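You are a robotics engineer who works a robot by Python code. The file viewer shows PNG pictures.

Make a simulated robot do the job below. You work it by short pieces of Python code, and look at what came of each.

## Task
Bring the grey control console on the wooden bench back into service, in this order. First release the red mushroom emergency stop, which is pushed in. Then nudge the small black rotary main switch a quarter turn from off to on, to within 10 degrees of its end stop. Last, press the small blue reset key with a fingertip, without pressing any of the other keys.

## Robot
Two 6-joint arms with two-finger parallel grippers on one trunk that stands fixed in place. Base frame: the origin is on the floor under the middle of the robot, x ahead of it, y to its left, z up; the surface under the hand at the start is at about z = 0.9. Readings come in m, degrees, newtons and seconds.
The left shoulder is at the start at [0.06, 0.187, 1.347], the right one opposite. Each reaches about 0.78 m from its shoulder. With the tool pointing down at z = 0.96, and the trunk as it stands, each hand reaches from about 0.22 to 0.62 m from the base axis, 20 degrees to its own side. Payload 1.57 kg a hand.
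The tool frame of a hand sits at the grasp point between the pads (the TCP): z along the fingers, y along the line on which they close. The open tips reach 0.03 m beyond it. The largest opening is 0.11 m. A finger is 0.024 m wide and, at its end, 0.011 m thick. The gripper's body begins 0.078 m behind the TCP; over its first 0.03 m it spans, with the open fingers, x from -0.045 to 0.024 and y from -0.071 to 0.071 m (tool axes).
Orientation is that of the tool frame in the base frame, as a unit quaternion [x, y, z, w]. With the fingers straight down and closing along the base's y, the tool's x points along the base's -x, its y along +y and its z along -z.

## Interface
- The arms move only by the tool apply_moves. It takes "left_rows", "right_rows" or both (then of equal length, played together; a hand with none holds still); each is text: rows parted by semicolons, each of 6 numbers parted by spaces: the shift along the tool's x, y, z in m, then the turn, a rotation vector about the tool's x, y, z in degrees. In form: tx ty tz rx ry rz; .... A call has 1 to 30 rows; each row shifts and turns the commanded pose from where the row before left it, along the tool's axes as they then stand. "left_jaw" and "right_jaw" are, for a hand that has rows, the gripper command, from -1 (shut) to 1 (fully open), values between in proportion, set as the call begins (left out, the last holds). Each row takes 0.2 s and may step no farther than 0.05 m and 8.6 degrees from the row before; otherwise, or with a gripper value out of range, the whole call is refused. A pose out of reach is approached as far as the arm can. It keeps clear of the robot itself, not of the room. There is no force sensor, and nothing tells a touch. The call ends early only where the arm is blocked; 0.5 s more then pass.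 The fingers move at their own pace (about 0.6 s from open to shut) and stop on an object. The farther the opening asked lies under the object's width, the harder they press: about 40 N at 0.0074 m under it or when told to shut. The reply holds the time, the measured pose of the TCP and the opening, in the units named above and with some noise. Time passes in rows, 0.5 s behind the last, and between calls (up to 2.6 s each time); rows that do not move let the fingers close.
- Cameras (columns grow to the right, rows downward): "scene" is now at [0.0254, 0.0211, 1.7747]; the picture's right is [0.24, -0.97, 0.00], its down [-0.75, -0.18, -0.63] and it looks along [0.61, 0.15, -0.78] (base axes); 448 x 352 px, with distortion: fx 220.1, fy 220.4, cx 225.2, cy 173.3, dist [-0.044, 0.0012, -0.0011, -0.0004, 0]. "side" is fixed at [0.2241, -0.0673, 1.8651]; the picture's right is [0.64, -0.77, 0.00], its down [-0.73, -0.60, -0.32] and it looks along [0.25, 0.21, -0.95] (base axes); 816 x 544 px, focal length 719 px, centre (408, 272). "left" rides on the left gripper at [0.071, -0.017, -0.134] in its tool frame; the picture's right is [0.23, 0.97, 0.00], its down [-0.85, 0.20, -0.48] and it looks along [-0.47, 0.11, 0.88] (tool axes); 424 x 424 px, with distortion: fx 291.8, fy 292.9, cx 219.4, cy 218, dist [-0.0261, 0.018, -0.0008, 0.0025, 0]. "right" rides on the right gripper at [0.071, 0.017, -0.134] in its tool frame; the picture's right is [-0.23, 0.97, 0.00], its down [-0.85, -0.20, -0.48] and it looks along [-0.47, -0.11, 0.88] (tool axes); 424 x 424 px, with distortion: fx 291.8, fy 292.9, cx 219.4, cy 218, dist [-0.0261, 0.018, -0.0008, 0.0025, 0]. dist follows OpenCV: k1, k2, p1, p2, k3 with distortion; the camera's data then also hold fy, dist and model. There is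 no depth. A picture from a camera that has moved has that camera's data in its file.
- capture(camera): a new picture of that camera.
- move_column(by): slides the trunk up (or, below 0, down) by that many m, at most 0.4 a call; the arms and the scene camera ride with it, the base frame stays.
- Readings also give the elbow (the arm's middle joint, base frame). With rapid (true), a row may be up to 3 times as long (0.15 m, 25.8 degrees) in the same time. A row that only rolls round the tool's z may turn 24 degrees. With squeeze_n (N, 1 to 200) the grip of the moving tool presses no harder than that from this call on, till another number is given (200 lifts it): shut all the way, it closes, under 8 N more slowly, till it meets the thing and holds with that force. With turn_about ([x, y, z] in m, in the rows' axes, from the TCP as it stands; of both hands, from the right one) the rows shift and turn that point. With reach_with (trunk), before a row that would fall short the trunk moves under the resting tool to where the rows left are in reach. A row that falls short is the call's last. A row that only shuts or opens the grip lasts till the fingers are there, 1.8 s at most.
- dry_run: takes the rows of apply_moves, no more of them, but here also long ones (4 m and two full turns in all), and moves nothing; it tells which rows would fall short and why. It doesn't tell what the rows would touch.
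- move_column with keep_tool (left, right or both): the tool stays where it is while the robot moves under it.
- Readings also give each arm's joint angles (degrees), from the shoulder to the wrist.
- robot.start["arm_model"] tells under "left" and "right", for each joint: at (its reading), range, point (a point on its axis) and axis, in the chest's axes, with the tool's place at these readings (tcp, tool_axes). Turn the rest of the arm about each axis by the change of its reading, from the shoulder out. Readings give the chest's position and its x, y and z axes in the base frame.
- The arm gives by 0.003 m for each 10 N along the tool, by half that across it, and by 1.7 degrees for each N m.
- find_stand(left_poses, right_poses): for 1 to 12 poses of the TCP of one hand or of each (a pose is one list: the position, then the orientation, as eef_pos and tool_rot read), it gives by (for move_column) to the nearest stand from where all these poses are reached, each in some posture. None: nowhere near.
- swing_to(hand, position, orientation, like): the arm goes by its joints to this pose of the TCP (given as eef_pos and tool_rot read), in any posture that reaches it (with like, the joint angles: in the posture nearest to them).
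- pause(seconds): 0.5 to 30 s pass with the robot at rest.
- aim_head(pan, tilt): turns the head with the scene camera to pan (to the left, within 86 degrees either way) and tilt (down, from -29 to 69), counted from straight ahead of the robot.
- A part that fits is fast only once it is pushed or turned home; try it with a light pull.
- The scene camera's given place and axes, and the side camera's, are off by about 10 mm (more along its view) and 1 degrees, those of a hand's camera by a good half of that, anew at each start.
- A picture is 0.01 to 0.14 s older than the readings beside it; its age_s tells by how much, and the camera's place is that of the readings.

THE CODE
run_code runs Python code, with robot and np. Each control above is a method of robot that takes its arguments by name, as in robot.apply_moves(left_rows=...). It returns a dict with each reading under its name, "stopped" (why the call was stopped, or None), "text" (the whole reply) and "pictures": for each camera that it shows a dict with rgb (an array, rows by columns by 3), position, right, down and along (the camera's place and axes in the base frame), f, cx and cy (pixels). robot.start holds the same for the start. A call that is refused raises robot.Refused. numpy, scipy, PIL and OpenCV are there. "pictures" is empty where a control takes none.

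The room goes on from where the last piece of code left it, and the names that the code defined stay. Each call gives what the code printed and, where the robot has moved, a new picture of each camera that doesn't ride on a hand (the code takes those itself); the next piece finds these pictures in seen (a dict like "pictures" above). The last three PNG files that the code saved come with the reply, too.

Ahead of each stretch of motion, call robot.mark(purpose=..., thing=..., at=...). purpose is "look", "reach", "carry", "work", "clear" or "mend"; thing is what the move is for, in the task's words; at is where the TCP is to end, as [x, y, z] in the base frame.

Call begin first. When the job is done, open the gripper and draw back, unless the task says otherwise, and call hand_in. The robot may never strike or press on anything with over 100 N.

Request:
begin()

```text
The code runs in /workdir/runs/start0.
clock: 0.0
left_eef_pos: [0.3784, 0.28, 1.3641]
left_tool_rot: [0.0, 1.0, 0.0, -0.001]
left_opening: 0.11
left_joint angles: [16.0, 8.8, 0.0, 92.4, 0.0, 78.8, -16.0]
left_elbow: [0.1326, 0.2069, 1.6236]
right_eef_pos: [0.4608, -0.0926, 1.2868]
right_tool_rot: [0.0, 1.0, 0.0, 0.0]
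right_opening: 0.1101
right_joint angles: [-13.2, 27.6, 0.0, 82.3, 0.0, 70.2, 13.2]
right_elbow: [0.2202, -0.1479, 1.5883]
trunk travel left (down, up): [-0.875, 0.115]
chest position: [0.0006, 0.0018, 1.3475]
chest axes: [[1.0, 0.0, -0.0012], [0.0, 1.0, -0.0005], [0.0012, 0.0005, 1.0]]
head pan, tilt: [13.6, 50.9]
at 0 s; pictures: scene, side
```

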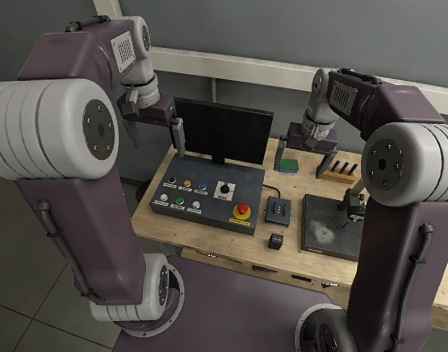

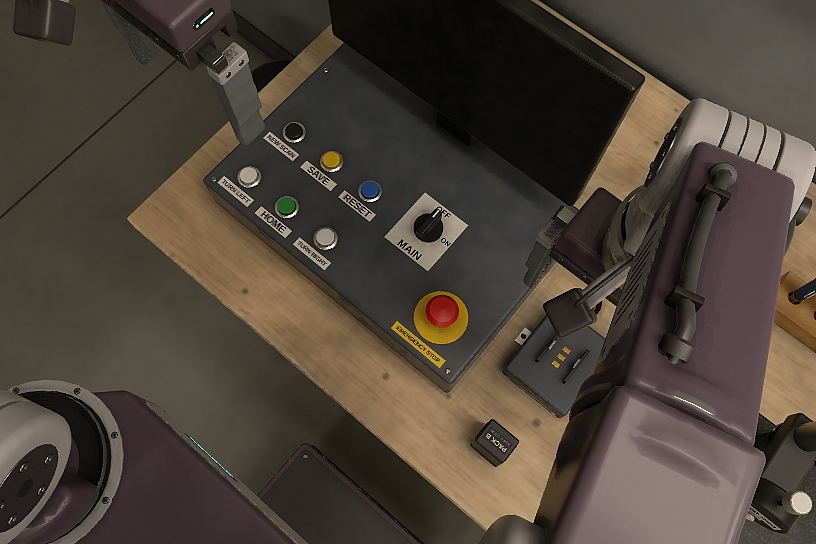

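```python
from PIL import Image
import cv2, json
print(robot.start.keys())
print(robot.start['text'])
print(robot.start['arm_model'])
P={}
for c in ['scene','side','left','right']:
    r=robot.capture(camera=c)
    P[c]=r['pictures'][c]
    print(c,{k:v for k,v in P[c].items() if k!='rgb'})
def save(name,rgb,box=None,s=1):
    im=Image.fromarray(np.asarray(rgb).astype(np.uint8))
    if box: im=im.crop(box)
    im=im.resize((int(im.width*s),int(im.height*s)),Image.BICUBIC)
    im.save(name)
save('side_z.png',P['side']['rgb'],(330,160,530,400),5)
save('scene_z.png',P['scene']['rgb'],(140,130,300,260),7)
save('hands.png',np.hstack([P['left']['rgb'],P['right']['rgb']]),None,2)
```

```text
dict_keys(['stopped', 'text', 'clock', 'left_eef_pos', 'left_tool_rot', 'left_opening', 'left_joint angles', 'left_elbow', 'right_eef_pos', 'right_tool_rot', 'right_opening', 'right_joint angles', 'right_elbow', 'trunk travel left (down, up)', 'chest position', 'chest axes', 'head pan, tilt', 'pictures', 'arm_model'])
clock: 0.0
left_eef_pos: [0.3784, 0.28, 1.3641]
left_tool_rot: [0.0, 1.0, 0.0, -0.001]
left_opening: 0.11
left_joint angles: [16.0, 8.8, 0.0, 92.4, 0.0, 78.8, -16.0]
left_elbow: [0.1326, 0.2069, 1.6236]
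right_eef_pos: [0.4608, -0.0926, 1.2868]
right_tool_rot: [0.0, 1.0, 0.0, 0.0]
right_opening: 0.1101
right_joint angles: [-13.2, 27.6, 0.0, 82.3, 0.0, 70.2, 13.2]
right_elbow: [0.2202, -0.1479, 1.5883]
trunk travel left (down, up): [-0.875, 0.115]
chest position: [0.0006, 0.0018, 1.3475]
chest axes: [[1.0, 0.0, -0.0012], [0.0, 1.0, -0.0005], [0.0012, 0.0005, 1.0]]
head pan, tilt: [13.6, 50.9]
{'left': {'at': [15.99, 8.8, 0.0, 92.43, -0.01, 78.76, -15.99], 'range': [[-129.0, 129.0], [-18.0, 155.0], [0.0, 0.0], [2.0, 147.0], [-164.0, 164.0], [-55.0, 115.0], [-172.0, 172.0]], 'point': [[0.0586, 0.1868, -0.0995], [0.0584, 0.1867, 0.0005], [0.071, 0.1903, 0.0852], [0.1319, 0.2077, 0.2778], [0.2139, 0.2312, 0.295], [0.3751, 0.2774, 0.2619], [0.3752, 0.2774, 0.1919]], 'axis': [[-0.0012, -0.0005, 1.0], [-0.2754, 0.9613, 0.0002], [0.0, 0.0, 0.0], [-0.2754, 0.9613, 0.0002], [-0.9431, -0.2702, 0.1935], [-0.2753, 0.9613, 0.0004], [-0.0012, -0.0008, 1.0]], 'slides': [False, False, False, False, False, False, False], 'tcp': [0.3754, 0.2776, 0.0189], 'tool_axes': [[-1.0, 0.0, -0.0012], [0.0, 1.0, 0.0008], [0.0012, 0.0008, -1.0]]}, 'right': {'at': [-13.22, 27.58, 0.0, 82.25, 0.0, 70.16, 13.22], 'range': [[-129.0, 129.0], [-18.0, 155.0], [0.0, 0.0], [2.0, 147.0], [-164.0, 164.0], [-55.0, 115.0], [-172.0, 172.0]], 'point': [[0.0586, -0.188, -0.0997], [0.0584, -0.188, 0.0003], [0.097, -0.179, 0.0763], [0.2158, -0.1511, 0.2383], [0.3004, -0.1312, 0.2425], [0.457, -0.0945, 0.1847], [0.4571, -0.0944, 0.1147]], 'axis': [[0.0012, 0.0005, -1.0], [-0.2287, 0.9735, 0.0002], [0.0, 0.0, 0.0], [-0.2287, 0.9735, 0.0002], [0.9161, 0.2153, -0.3382], [-0.2287, 0.9735, 0.0002], [0.0012, 0.0004, -1.0]], 'slides': [False, False, False, False, False, False, False], 'tcp': [0.4573, -0.0944, -0.0583], 'tool_axes':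 [[-1.0, 0.0, -0.0012], [0.0, 1.0, 0.0004], [0.0012, 0.0004, -1.0]]}}
scene {'position': array([0.0254, 0.0211, 1.7747]), 'right': array([ 2.354e-01, -9.719e-01,  2.000e-04]), 'down': array([-0.7548, -0.1829, -0.63  ]), 'along': array([ 0.6123,  0.1481, -0.7766]), 'f': 220.1, 'cx': 225.2, 'cy': 173.3, 'fy': 220.4, 'dist': array([-0.044 ,  0.0012, -0.0011, -0.0004,  0.    ]), 'model': 'radial', 'age_s': 0.032}
side {'position': array([ 0.2241, -0.0673,  1.8651]), 'right': array([ 0.6361, -0.7716,  0.    ]), 'down': array([-0.7304, -0.6021, -0.3226]), 'along': array([ 0.249 ,  0.2052, -0.9465]), 'f': 719.0, 'cx': 408.0, 'cy': 272.0, 'age_s': 0.108}
left {'position': array([0.3082, 0.2629, 1.4979]), 'right': array([-2.271e-01,  9.739e-01, -3.000e-04]), 'down': array([0.8558, 0.1997, 0.4771]), 'along': array([ 0.4648,  0.1081, -0.8788]), 'f': 291.8, 'cx': 219.4, 'cy': 218.0, 'fy': 292.9, 'dist': array([-0.0261,  0.018 , -0.0008,  0.0025,  0.    ]), 'model': 'radial', 'age_s': 0.032}
right {'position': array([ 0.3886, -0.0763,  1.4216]), 'right': array([ 0.2272,  0.9739, -0.    ]), 'down': array([ 0.8559, -0.1997,  0.477 ]), 'along': array([ 0.4646, -0.1084, -0.8789]), 'f': 291.8, 'cx': 219.4, 'cy': 218.0, 'fy': 292.9, 'dist': array([-0.0261,  0.018 , -0.0008,  0.0025,  0.    ]), 'model': 'radial', 'age_s': 0.037}
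at 0 s; pictures: side_z.png, scene_z.png, hands.png
```

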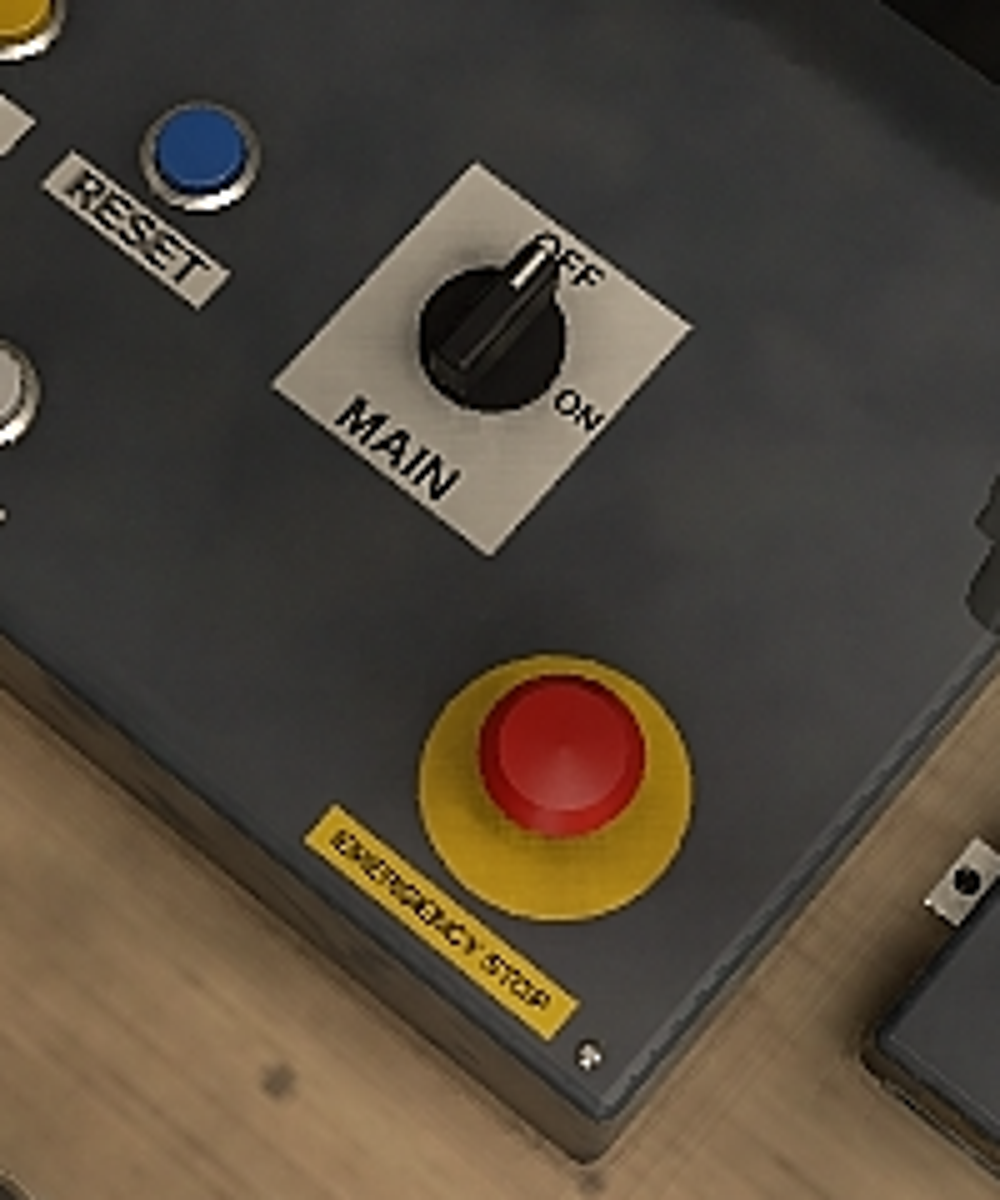

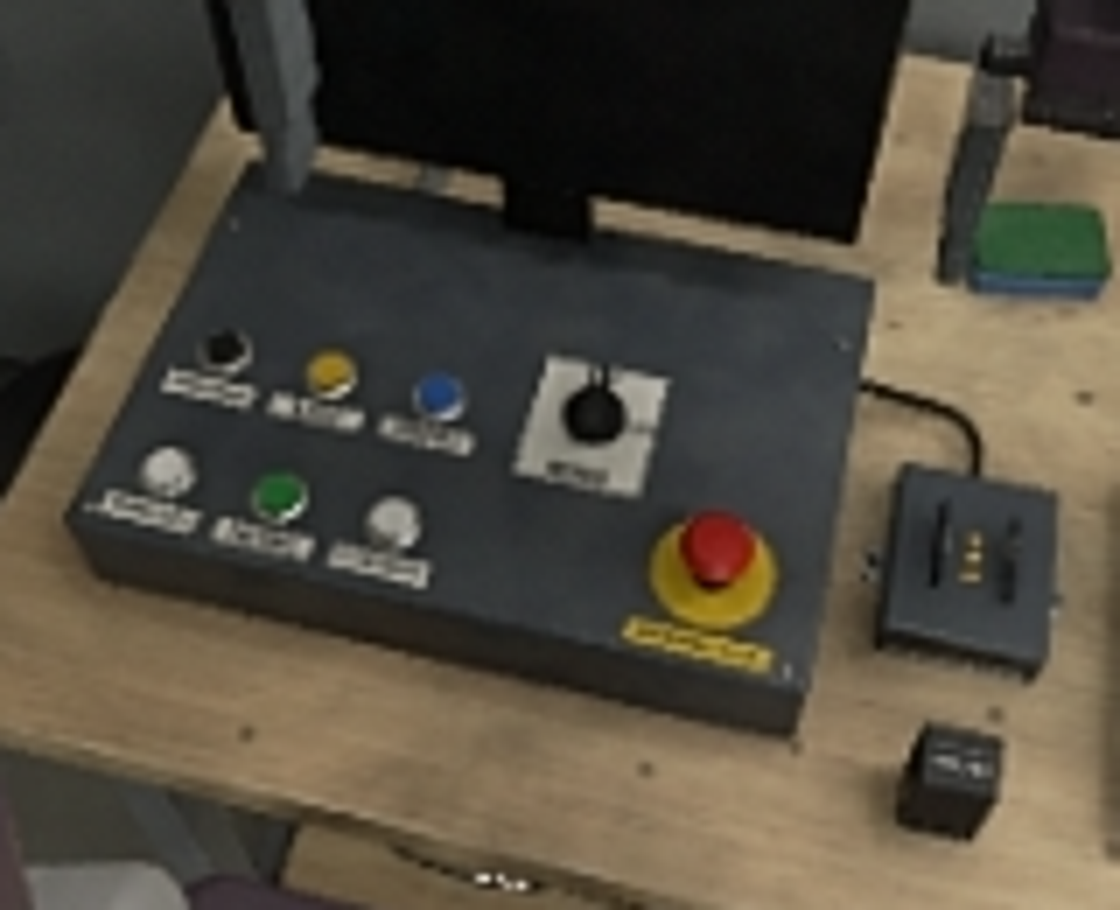

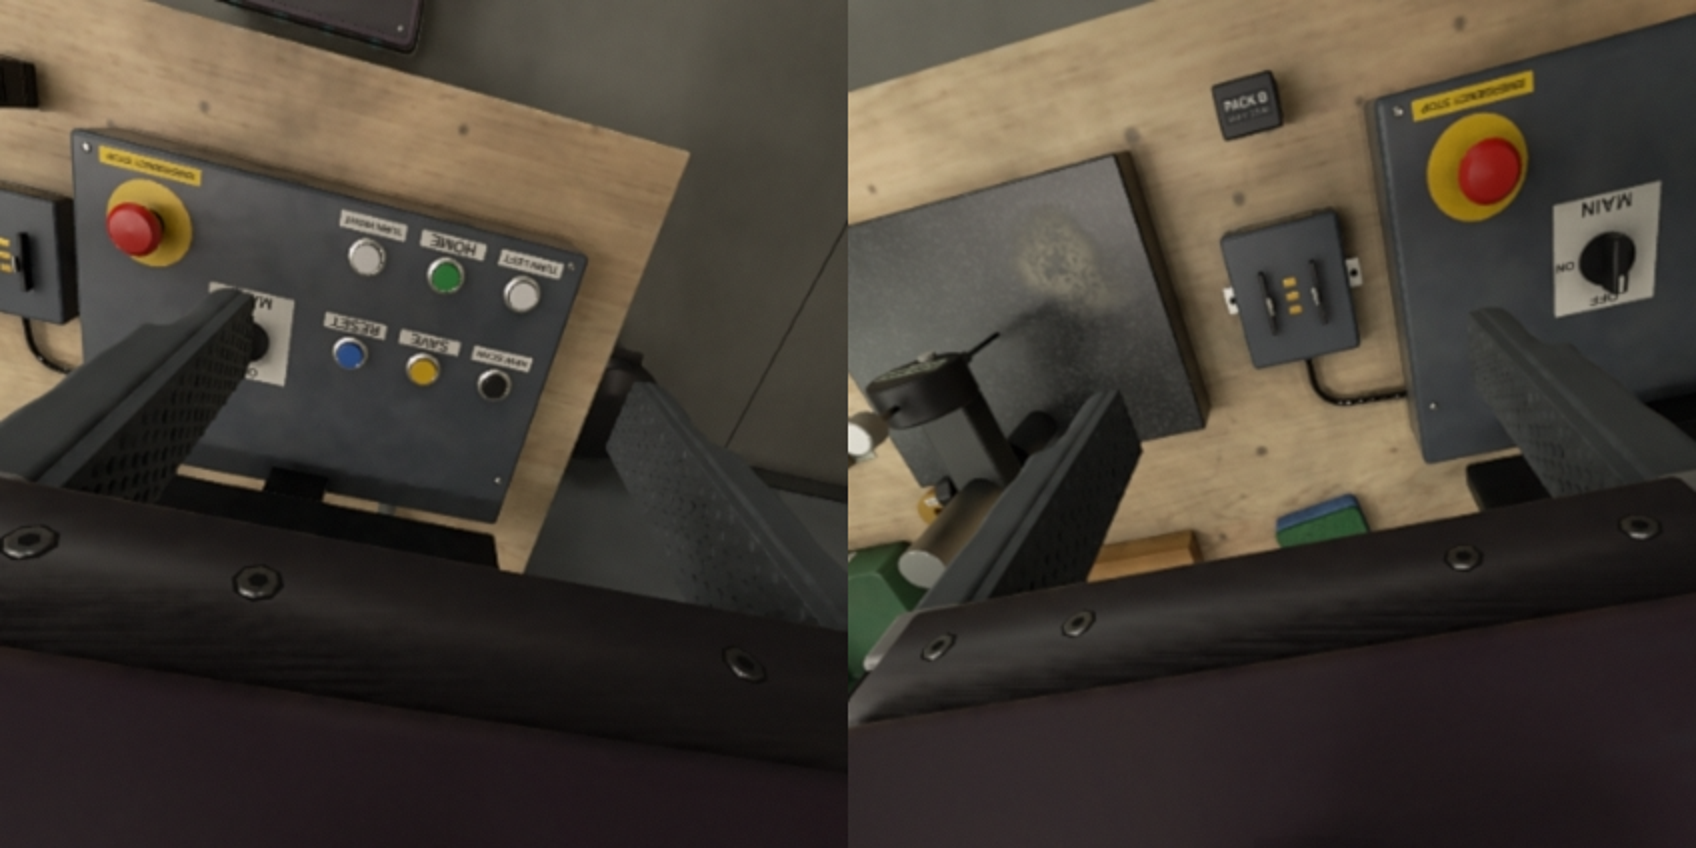

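```python
from PIL import ImageDraw
def zoom(name,rgb,box,s,step=10,marks=None):
    im=Image.fromarray(np.asarray(rgb).astype(np.uint8)).crop(box)
    im=im.resize((int(im.width*s),int(im.height*s)),Image.BICUBIC)
    d=ImageDraw.Draw(im)
    x0,y0,x1,y1=box
    for x in range((x0//step+1)*step,x1,step):
        X=(x-x0+0.5)*s; d.line([(X,0),(X,8)],fill=(0,255,255)); d.text((X+2,8),str(x),fill=(0,255,255))
    for y in range((y0//step+1)*step,y1,step):
        Y=(y-y0+0.5)*s; d.line([(0,Y),(8,Y)],fill=(0,255,255)); d.text((10,Y-5),str(y),fill=(0,255,255))
    if marks is not None:
        for m in marks:
            X=(m[0]-x0+0.5)*s;Y=(m[1]-y0+0.5)*s
            d.line([(X-5,Y),(X+5,Y)],fill=(0,255,0));d.line([(X,Y-5),(X,Y+5)],fill=(0,255,0))
    im.save(name)
zoom('a.png',P['left']['rgb'],(20,50,310,270),5)
zoom('b.png',P['right']['rgb'],(250,0,424,240),6)
zoom('c.png',P['side']['rgb'],(190,40,590,410),3.5,step=20)
```

```text
at 0 s; pictures: a.png, b.png, c.png
```

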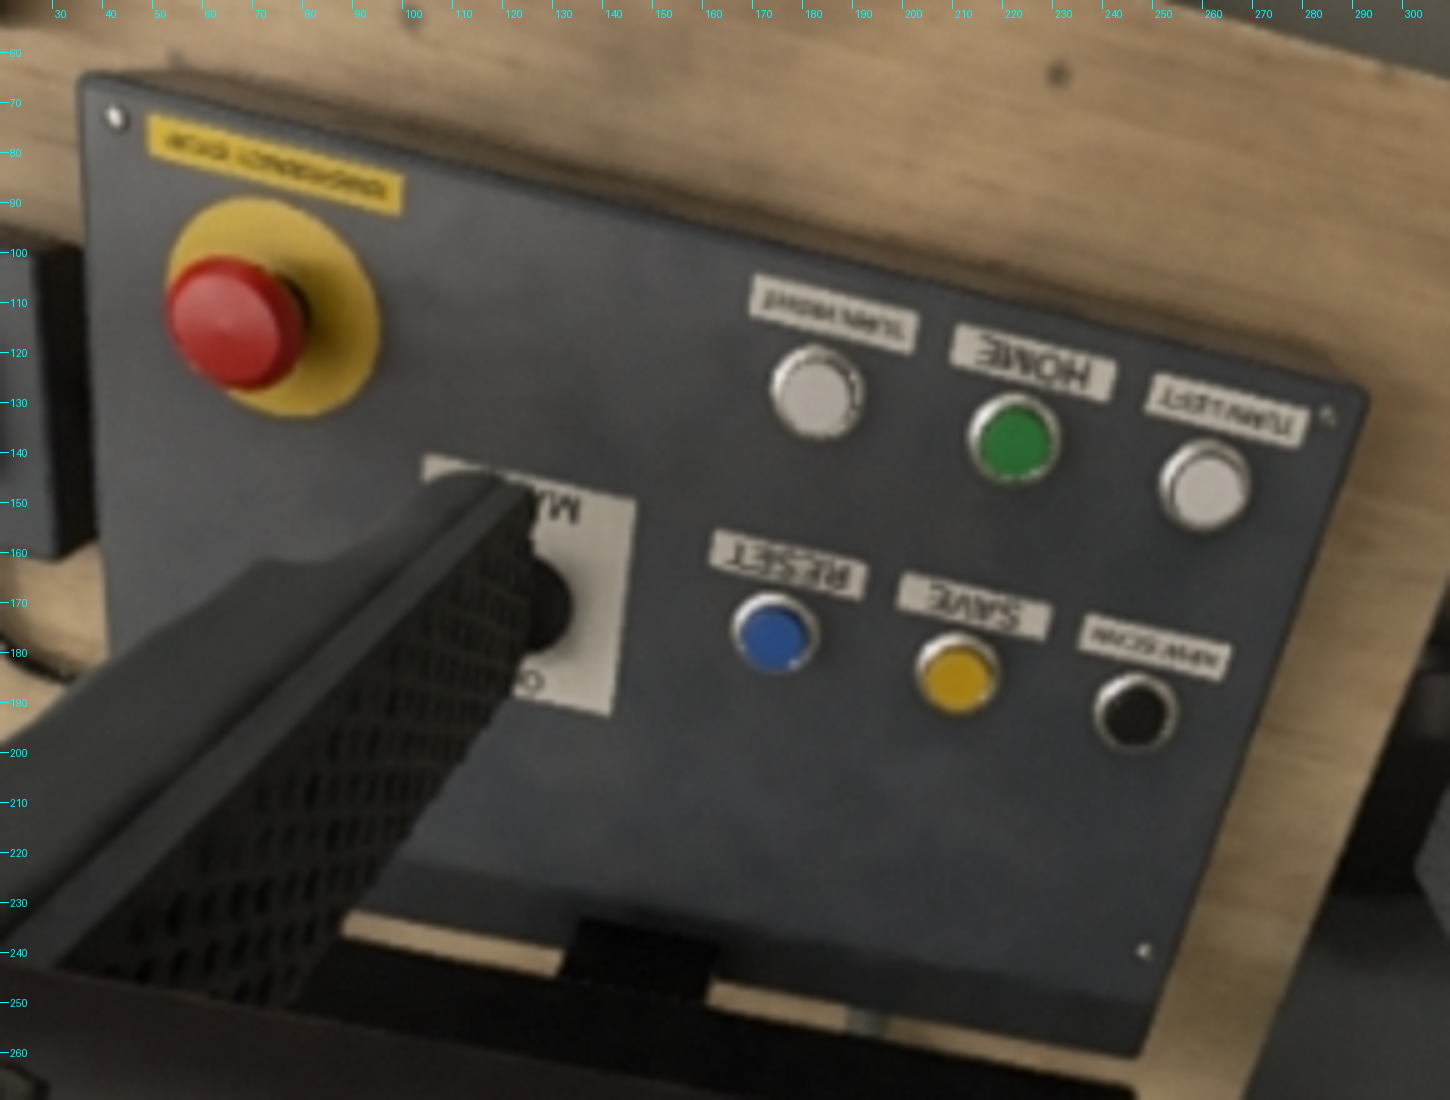

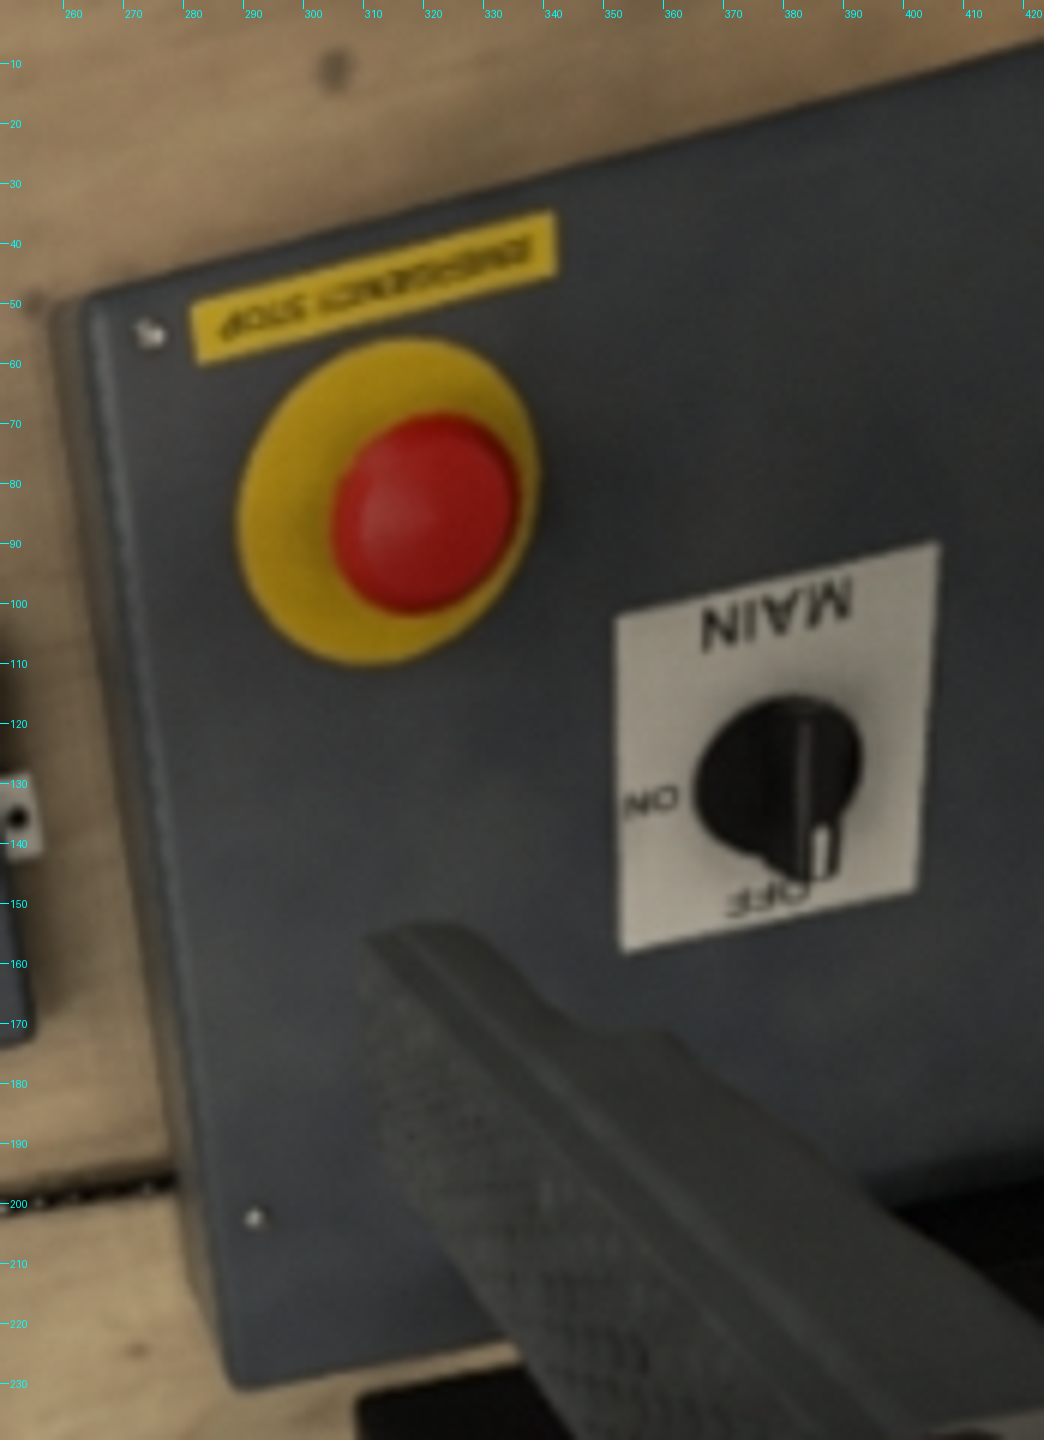

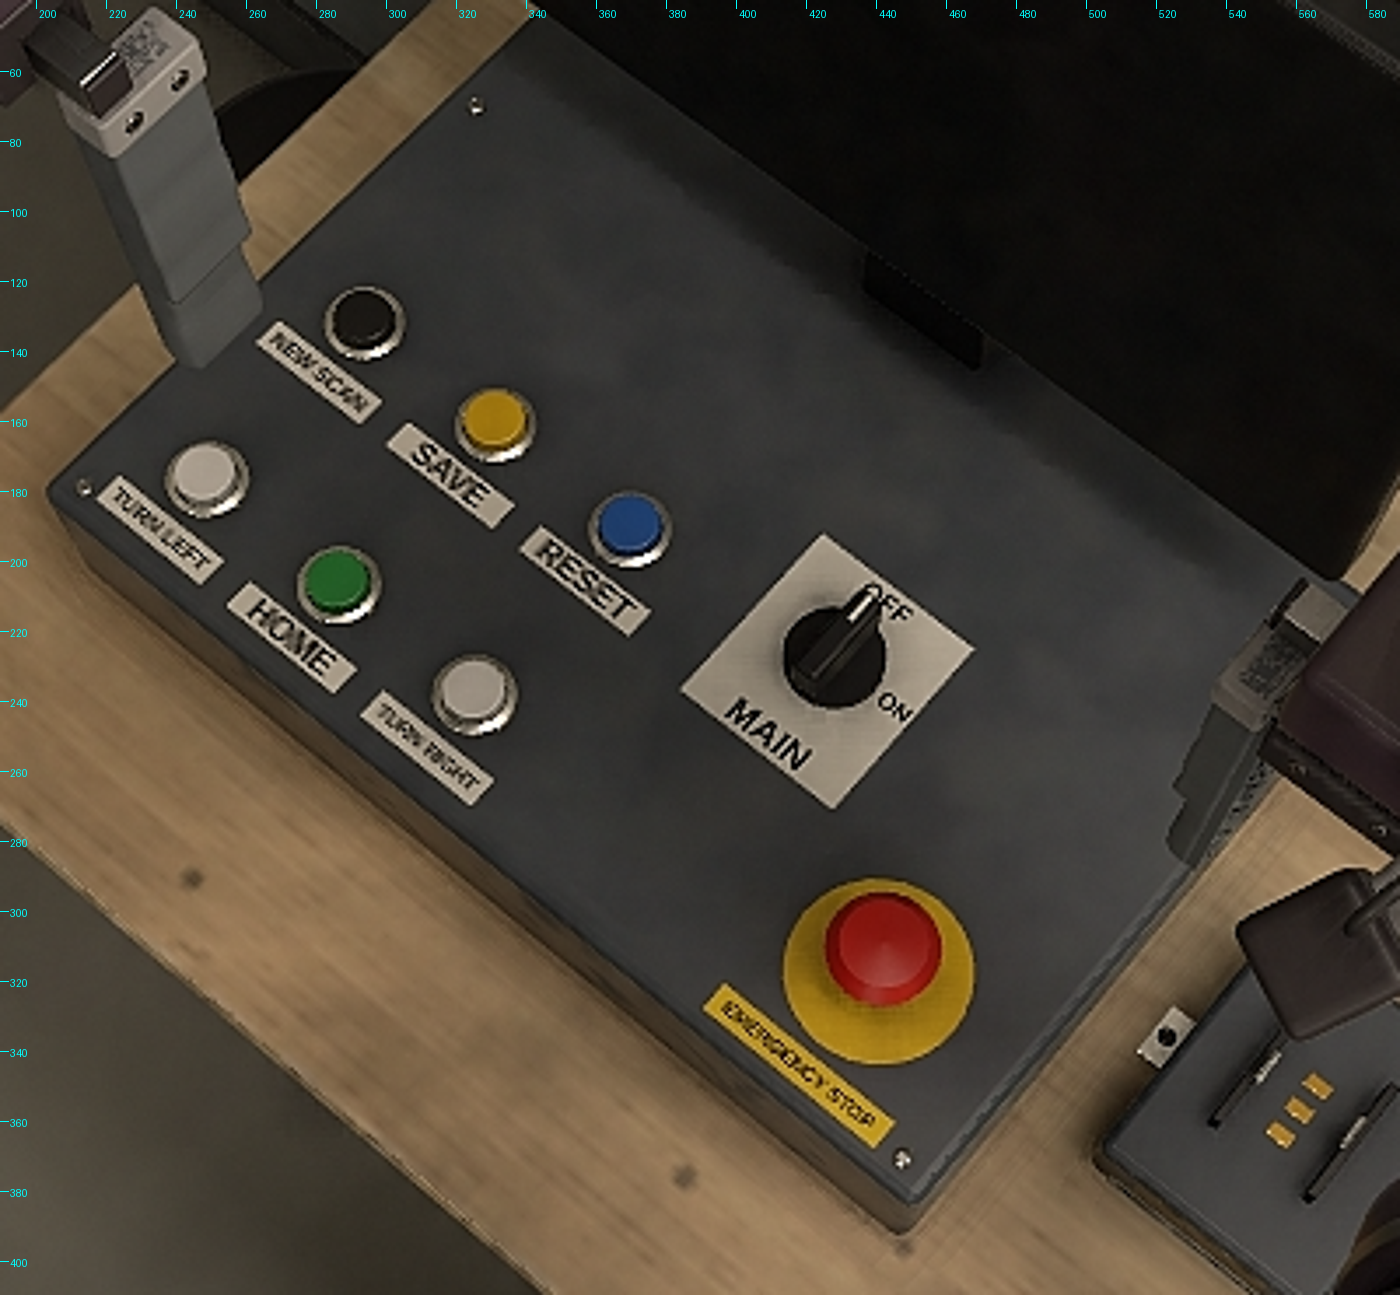

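```python
from scipy.spatial.transform import Rotation as Rot
from scipy.optimize import least_squares
np.set_printoptions(precision=4,suppress=True,linewidth=160)
def Z(d,box,s): return {k:(v[0]/s+box[0]-0.5,v[1]/s+box[1]-0.5) for k,v in d.items()}
oL=Z(dict(sFR=(115,118),sFL=(1328,414),sBL=(1146,951),eFR=(149,113),eFL=(404,177),eBL=(401,215),eBR=(147,154),mFR=(424,454),mFL=(637,501),mBL=(611,716),
 blue=(774,637),yel=(957,681),blk=(1134,714),wR=(815,397),grn=(1013,443),wL=(1204,488),red=(226,325),k1=(1058,75),k2=(410,22),k3=(177,60),rFR=(715,529),rFL=(869,564),rBL=(863,600),rBR=(709,565)),(20,50),5)
oR=Z(dict(sFR=(150,333),sBR=(256,1217),eFR=(190,304),eFL=(554,210),eBL=(557,274),eBR=(198,366),mFR=(615,617),mFL=(940,541),mBL=(917,889),mBR=(622,953),k2=(336,70),k3=(35,303),red=(432,515),mark=(821,850)),(250,0),6)
oS=Z(dict(sFR=(902,1159),sFL=(85,487),sBL=(476,106),eFR=(876,1147),eFL=(703,1007),eBL=(724,984),eBR=(896,1124),mFR=(833,809),mFL=(681,689),mBL=(823,533),mBR=(975,649),
 blue=(630,523),yel=(495,418),blk=(363,316),wL=(205,472),grn=(337,578),wR=(474,688),red=(884,945),k1=(192,879),k2=(685,1177),k3=(904,1247),rFR=(630,636),rFL=(519,548),rBL=(540,526),rBR=(651,613),mark=(860,607)),(190,40),3.5)
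oC=Z(dict(sFR=(787,671),sBR=(842,343),sBL=(235,224),sFL=(92,507),mFR=(640,497),mFL=(514,471),mBL=(548,355),mBR=(669,379),blue=(438,394),yel=(330,370),blk=(226,347),wL=(166,469),grn=(279,494),wR=(393,520),red=(718,541),k1=(246,733),k2=(646,769),k3=(795,747)),(140,130),7)
views=[('left',P['left'],oL),('right',P['right'],oR),('side',P['side'],oS),('scene',P['scene'],oC)]
def camRt(c,d=None):
    R=np.array([c['right'],c['down'],c['along']]).T
    U,_,V=np.linalg.svd(R);R=U@V
    t=np.array(c['position'],float)
    if d is not None:
        t=t+R@d[:3]; R=R@Rot.from_rotvec(d[3:6]).as_matrix()
    return R,t
def proj(c,X,d=None):
    R,t=camRt(c,d); Y=(np.atleast_2d(X)-t)@R
    x=Y[:,0]/Y[:,2];y=Y[:,1]/Y[:,2]
    if 'dist' in c:
        k1,k2,p1,p2,k3=c['dist'];r2=x*x+y*y;g=1+k1*r2+k2*r2*r2+k3*r2**3
        x,y=x*g+2*p1*x*y+p2*(r2+2*x*x),y*g+p1*(r2+2*y*y)+2*p2*x*y
    return np.c_[c['f']*x+c['cx'],c.get('fy',c['f'])*y+c['cy']]
def ray(c,uv,d=None):
    R,t=camRt(c,d)
    K=np.array([[c['f'],0,c['cx']],[0,c.get('fy',c['f']),c['cy']],[0,0,1]])
    p=cv2.undistortPoints(np.array([[uv]],float),K,np.array(c.get('dist',np.zeros(5)),float))[0,0]
    v=R@np.array([p[0],p[1],1]);return t,v/np.linalg.norm(v)
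def tri(rs):
    A=sum(np.eye(3)-np.outer(v,v) for t,v in rs);b=sum((np.eye(3)-np.outer(v,v))@t for t,v in rs)
    return np.linalg.solve(A,b)
cams=['left','right','side','scene']
def BA(views,extra=None):
    names=sorted({k for _,_,o in views for k in o if sum(k in oo for _,_,oo in views)>1})
    X0=np.array([tri([ray(c,o[k]) for _,c,o in views if k in o]) for k in names])
    def f(p):
        D={c:p[6*i:6*i+6] for i,c in enumerate(cams)};X=p[24:].reshape(-1,3);r=[]
        for n,c,o in views:
            ks=[k for k in o if k in names]
            e=proj(c,X[[names.index(k) for k in ks]],D[n])-np.array([o[k] for k in ks])
            w=np.array([0.3 if k in('red',) else 1 for k in ks])[:,None]
            r.append((e*w).ravel()/0.4)
        for n in cams:
            s=0.55 if n in('left','right') else 1
            r.append(D[n][:3]/(np.array([.006,.006,.010])*s));r.append(D[n][3:]/(np.radians(.6)*s))
        if extra: r.append(extra(D,dict(zip(names,X))))
        return np.concatenate(r)
    s=least_squares(f,np.r_[np.zeros(24),X0.ravel()],x_scale=0.01,loss='soft_l1',f_scale=2)
    cov=np.linalg.inv(s.jac.T@s.jac);sd=np.sqrt(np.diag(cov))
    D={c:s.x[6*i:6*i+6] for i,c in enumerate(cams)}
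    X=dict(zip(names,s.x[24:].reshape(-1,3)));S=dict(zip(names,sd[24:].reshape(-1,3)))
    print('rms',np.sqrt(np.mean(s.fun**2)))
    return D,X,S
D,X,S=BA(views)
for c in cams: print(c,D[c][:3],np.degrees(D[c][3:]))
for k in X: print(k,X[k],S[k])
pl=np.array([X[k] for k in X if k[0] in 'emr' and k[1] in 'FB'])
def plane(pl):
    m=pl.mean(0);n=np.linalg.svd(pl-m)[2][2];n*=np.sign(n[2]);return m,n
m,n=plane(np.vstack([pl,[X[k] for k in ['sFR','sFL','sBL','sBR']]]));print(m,n,np.degrees(np.arccos(n[2])))
for k in X: print(k,round((X[k]-m)@n,4),end='; ')
```

```text
rms 0.5210475667276505
left [0.0015 0.0032 0.0049] [-0.0527  0.4045  0.0834]
right [-0.0014 -0.0003 -0.0104] [ 0.0164 -0.0417 -0.0054]
side [ 0.0006  0.0025 -0.0001] [ 0.1076  0.5071 -0.547 ]
scene [0.0013 0.0068 0.0113] [-1.6635  0.4725 -0.1996]
blk [0.516  0.3686 0.9899] [0.0052 0.0055 0.0104]
blue [0.5175 0.2314 0.9856] [0.0049 0.0039 0.0099]
eBL [0.4032 0.0874 0.9771] [0.0039 0.0031 0.0099]
eBR [0.403  0.0067 0.9782] [0.0039 0.0031 0.0101]
eFL [0.3913 0.0876 0.9767] [0.0038 0.0031 0.0099]
eFR [0.3911 0.007  0.9774] [0.0038 0.0031 0.0101]
grn [0.4279 0.3007 0.9874] [0.0042 0.0045 0.0099]
k1 [0.3149 0.2915 0.9018] [0.0038 0.0047 0.0113]
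k2 [0.35   0.0624 0.9028] [0.0038 0.0032 0.0112]
k3 [ 0.3825 -0.0191  0.9037] [0.0039 0.0034 0.0115]
mBL [0.5656 0.1744 0.978 ] [0.0054 0.0036 0.01  ]
mBR [0.5647 0.0985 0.9797] [0.0056 0.0034 0.0106]
mFL [0.4803 0.1744 0.9779] [0.0045 0.0035 0.0099]
mFR [0.4802 0.099  0.9781] [0.0045 0.0032 0.0099]
mark [0.5412 0.1377 1.002 ] [0.0053 0.0035 0.0102]
rBL [0.4979 0.2605 0.9764] [0.0048 0.0042 0.0101]
rBR [0.4971 0.2031 0.9781] [0.0047 0.0037 0.01  ]
rFL [0.4849 0.2602 0.9768] [0.0047 0.0042 0.0101]
rFR [0.4846 0.2033 0.977 ] [0.0046 0.0037 0.01  ]
red [0.4422 0.0467 1.0134] [0.0043 0.0031 0.0099]
sBL [0.6216 0.4051 0.9794] [0.0066 0.0062 0.0109]
sBR [ 0.6253 -0.0028  0.9697] [0.0079 0.0036 0.0136]
sFL [0.3952 0.4054 0.9791] [0.0041 0.006  0.0107]
sFR [ 0.3943 -0.0029  0.9781] [0.0038 0.0032 0.0101]
wL [0.4276 0.3695 0.9884] [0.0043 0.0054 0.0103]
wR [0.4282 0.2313 0.9862] [0.0041 0.0038 0.0097]
yel [0.5179 0.3009 0.9863] [0.005  0.0046 0.0101]
[0.48   0.1542 0.9774] [ 0.0113 -0.0081  0.9999] 0.7983179331281233
blk 0.0112; blue 0.008; eBL -0.0006; eBR 0.0012; eFL -0.0011; eFR 0.0002; grn 0.0082; k1 -0.0785; k2 -0.0752; k3 -0.0734; mBL 0.0015; mBR 0.0037; mFL 0.0004; mFR 0.0012; mark 0.0254; rBL -0.0016; rBR 0.0006; rFL -0.0014; rFR -0.0007; red 0.0365; sBL 0.0016; sBR -0.0047; sFL -0.0012; sFR 0.0011; wL 0.0087; wR 0.0076; yel 0.0082;
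at 0 s; pictures: none, as the robot has not moved
```

```python
zoom('a.png',P['scene']['rgb'],(150,70,330,200),6)
zoom('b.png',P['side']['rgb'],(520,0,720,240),4,step=20)
print(tri([ray(P['side'],(572,205),D['side']),ray(P['scene'],(261.5,164),D['scene'])]))
print(tri([ray(P['side'],(638,88),D['side']),ray(P['scene'],(273,115),D['scene'])]))
def onz(c,uv,z,d=None):
    t,v=ray(c,uv,d);return t+v*(z-t[2])/v[2]
def Zp(p,box,s): return (p[0]/s+box[0]-.5,p[1]/s+box[1]-.5)
print('yellow disc centre',onz(P['side'],Zp((879,971),(190,40),3.5),0.978,D['side']),onz(P['right'],Zp((388,501),(250,0),6),0.978,D['right']),onz(P['left'],Zp((273,307),(20,50),5),0.978,D['left']))
print('knob',onz(P['side'],Zp((834,657),(190,40),3.5),0.983,D['side']),onz(P['right'],Zp((778,777),(250,0),6),0.983,D['right']))
imgs=[robot.capture(camera='side')['pictures']['side']['rgb'].astype(float) for i in range(8)]
side0=np.mean(imgs,0)
zoom('c.png',np.clip(side0*1.5,0,255),(405,280,480,355),12)
```

```text
[0.6408 0.0034 1.0517]
[0.6445 0.0016 1.3027]
yellow disc centre [0.4428 0.047  0.978 ] [0.4417 0.047  0.978 ] [0.4418 0.0464 0.978 ]
knob [0.5262 0.1368 0.983 ] [0.5264 0.1359 0.983 ]
at 0 s; pictures: a.png, b.png, c.png
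```

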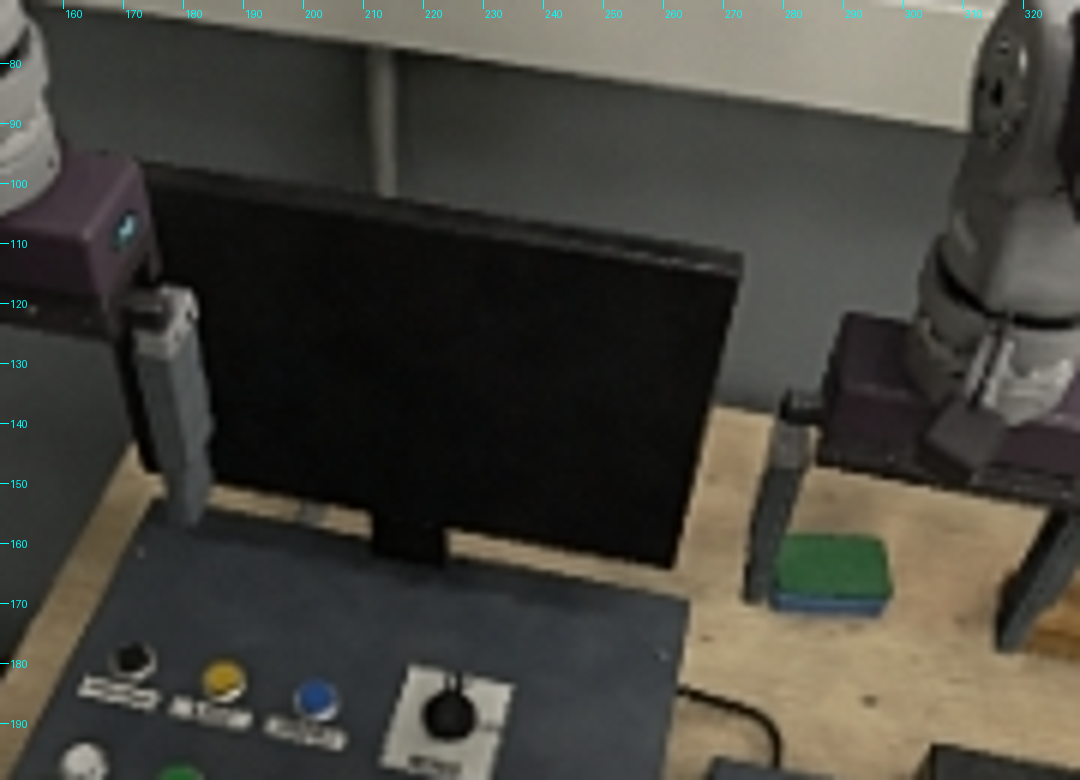

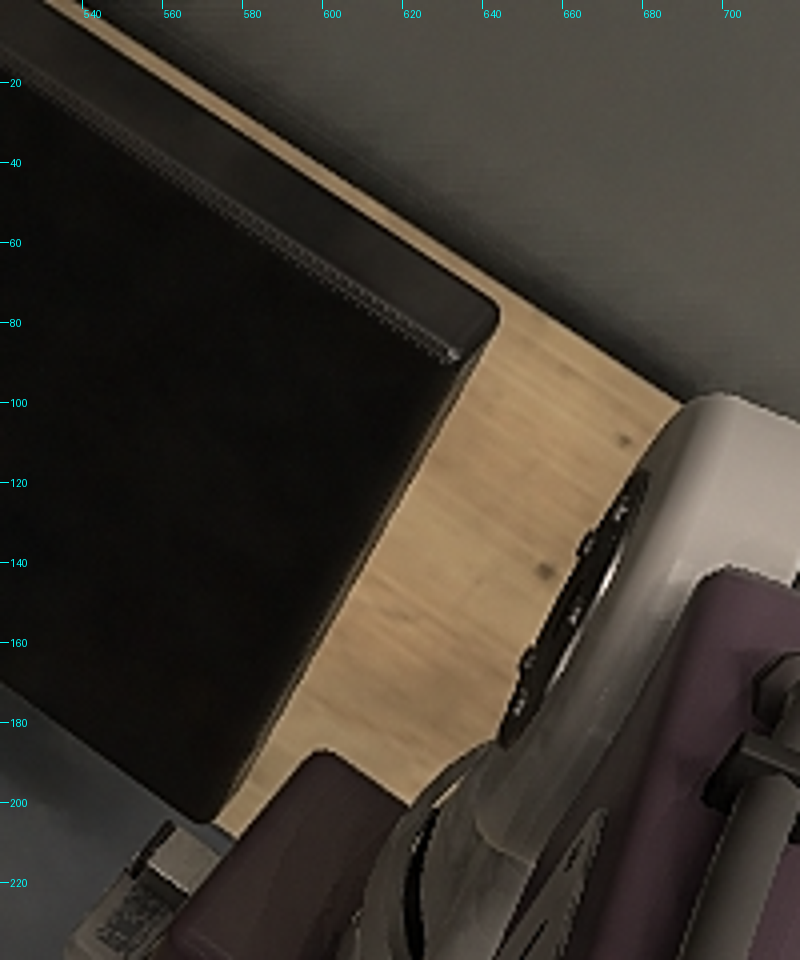

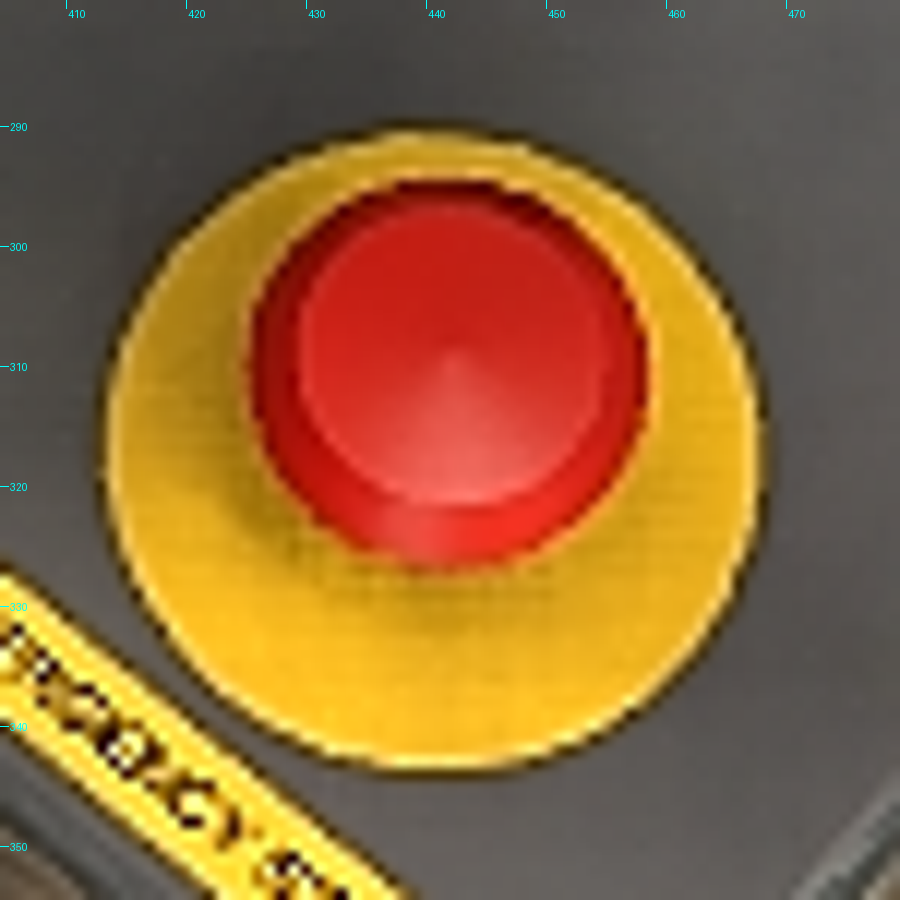

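```python
R0=Rot.from_quat([0,1,0,0])
cmd={h:(np.array(robot.start[h+'_eef_pos'],float),Rot.from_quat(robot.start[h+'_tool_rot'])) for h in ['left','right']}
def rows_from(hand,poses):
    p,R=cmd[hand];out=[]
    for q,Q in poses:
        t=R.inv().apply(q-p);w=np.degrees((R.inv()*Q).as_rotvec())
        out.append(' '.join('%.5f'%v for v in np.r_[t,w]));p,R=q,Q
    return '; '.join(out)
def ease(n):
    w=np.sin(np.pi*(np.arange(n)+0.75)/(n+0.5))**0.7
    return np.cumsum(w)/w.sum()
def bez(ctrl,Ra,Rb,n,e=True):
    ctrl=[np.array(c,float) for c in ctrl]
    def B(u):
        c=list(ctrl)
        while len(c)>1:c=[a*(1-u)+b*u for a,b in zip(c,c[1:])]
        return c[0]
    us=np.linspace(0,1,200);pts=np.array([B(u) for u in us]);L=np.r_[0,np.cumsum(np.linalg.norm(np.diff(pts,axis=0),axis=1))]
    ss=ease(n) if e else np.arange(1,n+1)/n
    dw=(Ra.inv()*Rb).as_rotvec()
    return [(B(np.interp(s*L[-1],L,us)) if L[-1]>1e-9 else ctrl[-1],Ra*Rot.from_rotvec(dw*s)) for s in ss]
def to(hand,q,Q=None,n=5,via=(),e=True):
    p,R=cmd[hand]
    return bez([p,*via,q],R,R if Q is None else Q,n,e)
def show(r):
    print('t',r['clock'],'stopped',r['stopped'])
    for h in ['left','right']:
        Q=Rot.from_quat(r[h+'_tool_rot'])
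        print(h,np.array(r[h+'_eef_pos']),'err',np.array(r[h+'_eef_pos'])-cmd[h][0],'rot',np.degrees((Q*R0.inv()).as_rotvec()).round(2),'open',r[h+'_opening'],r[h+'_joint angles'])
def go(left=None,right=None,**kw):
    a={}
    if left: a['left_rows']=rows_from('left',left)
    if right: a['right_rows']=rows_from('right',right)
    r=robot.apply_moves(**a,**kw)
    if left: cmd['left']=left[-1]
    if right: cmd['right']=right[-1]
    show(r);return r
def jaw(w): return w/0.11*2-1
def cap(c,n=4):
    rs=[robot.capture(camera=c) for i in range(n)]
    ps=[r['pictures'][c] for r in rs]
    o=dict(ps[-1]);o['rgb']=np.mean([p['rgb'].astype(float) for p in ps],0)
    for k in ['position','right','down','along']:o[k]=np.mean([p[k] for p in ps],0)
    return o
pth=to('right',[0.442,0.047,1.085],R0,n=8,via=[[0.445,0.035,1.2]])
d=robot.dry_run(right_rows=rows_from('right',pth+[(np.array([0.442,0.047,1.015]),R0)]));print(d['text'])
```

```text
every row is in reach
at 0 s; pictures: scene, side
```

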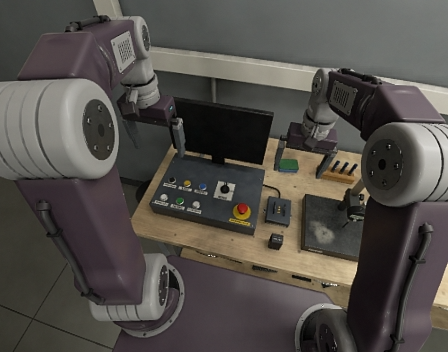

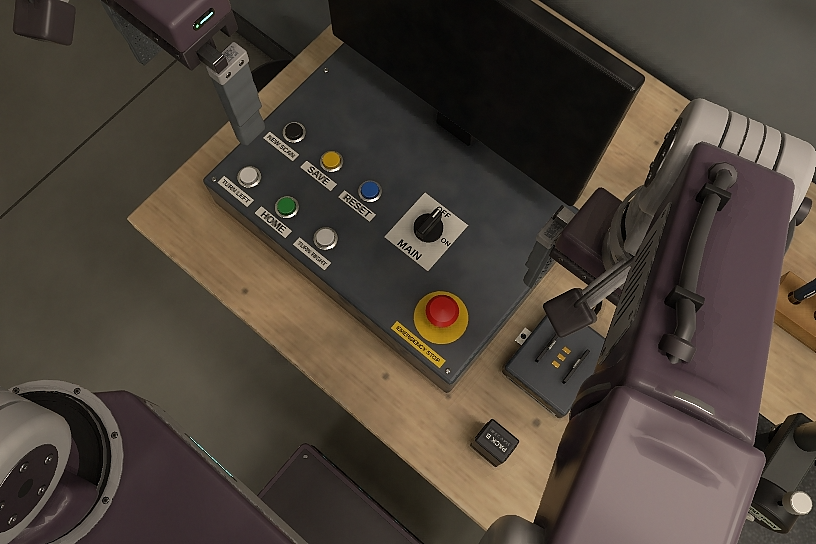

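```python
robot.mark(purpose='reach',thing='red mushroom emergency stop',at=[0.442,0.047,1.02])
r=go(right=pth,right_jaw=jaw(0.07))
R1=cap('right');L1=cap('left');S1=cap('side')
zoom('a.png',R1['rgb'],(0,0,424,330),3.3,step=20)
```

```text
t 2.7 stopped None
left [0.3777 0.2807 1.3643] err [-0.0007  0.0007  0.0002] rot [-0.11  0.11  0.  ] open 0.11 [16.1, 8.7, 0.0, 92.5, 0.0, 78.8, -16.1]
right [0.4393 0.0479 1.0859] err [-0.0027  0.0009  0.0009] rot [-0.11  0.    0.  ] open 0.0699 [-31.6, 53.2, 0.0, 83.7, 0.0, 43.1, 31.6]
at 3 s; pictures: scene, side, a.png
```

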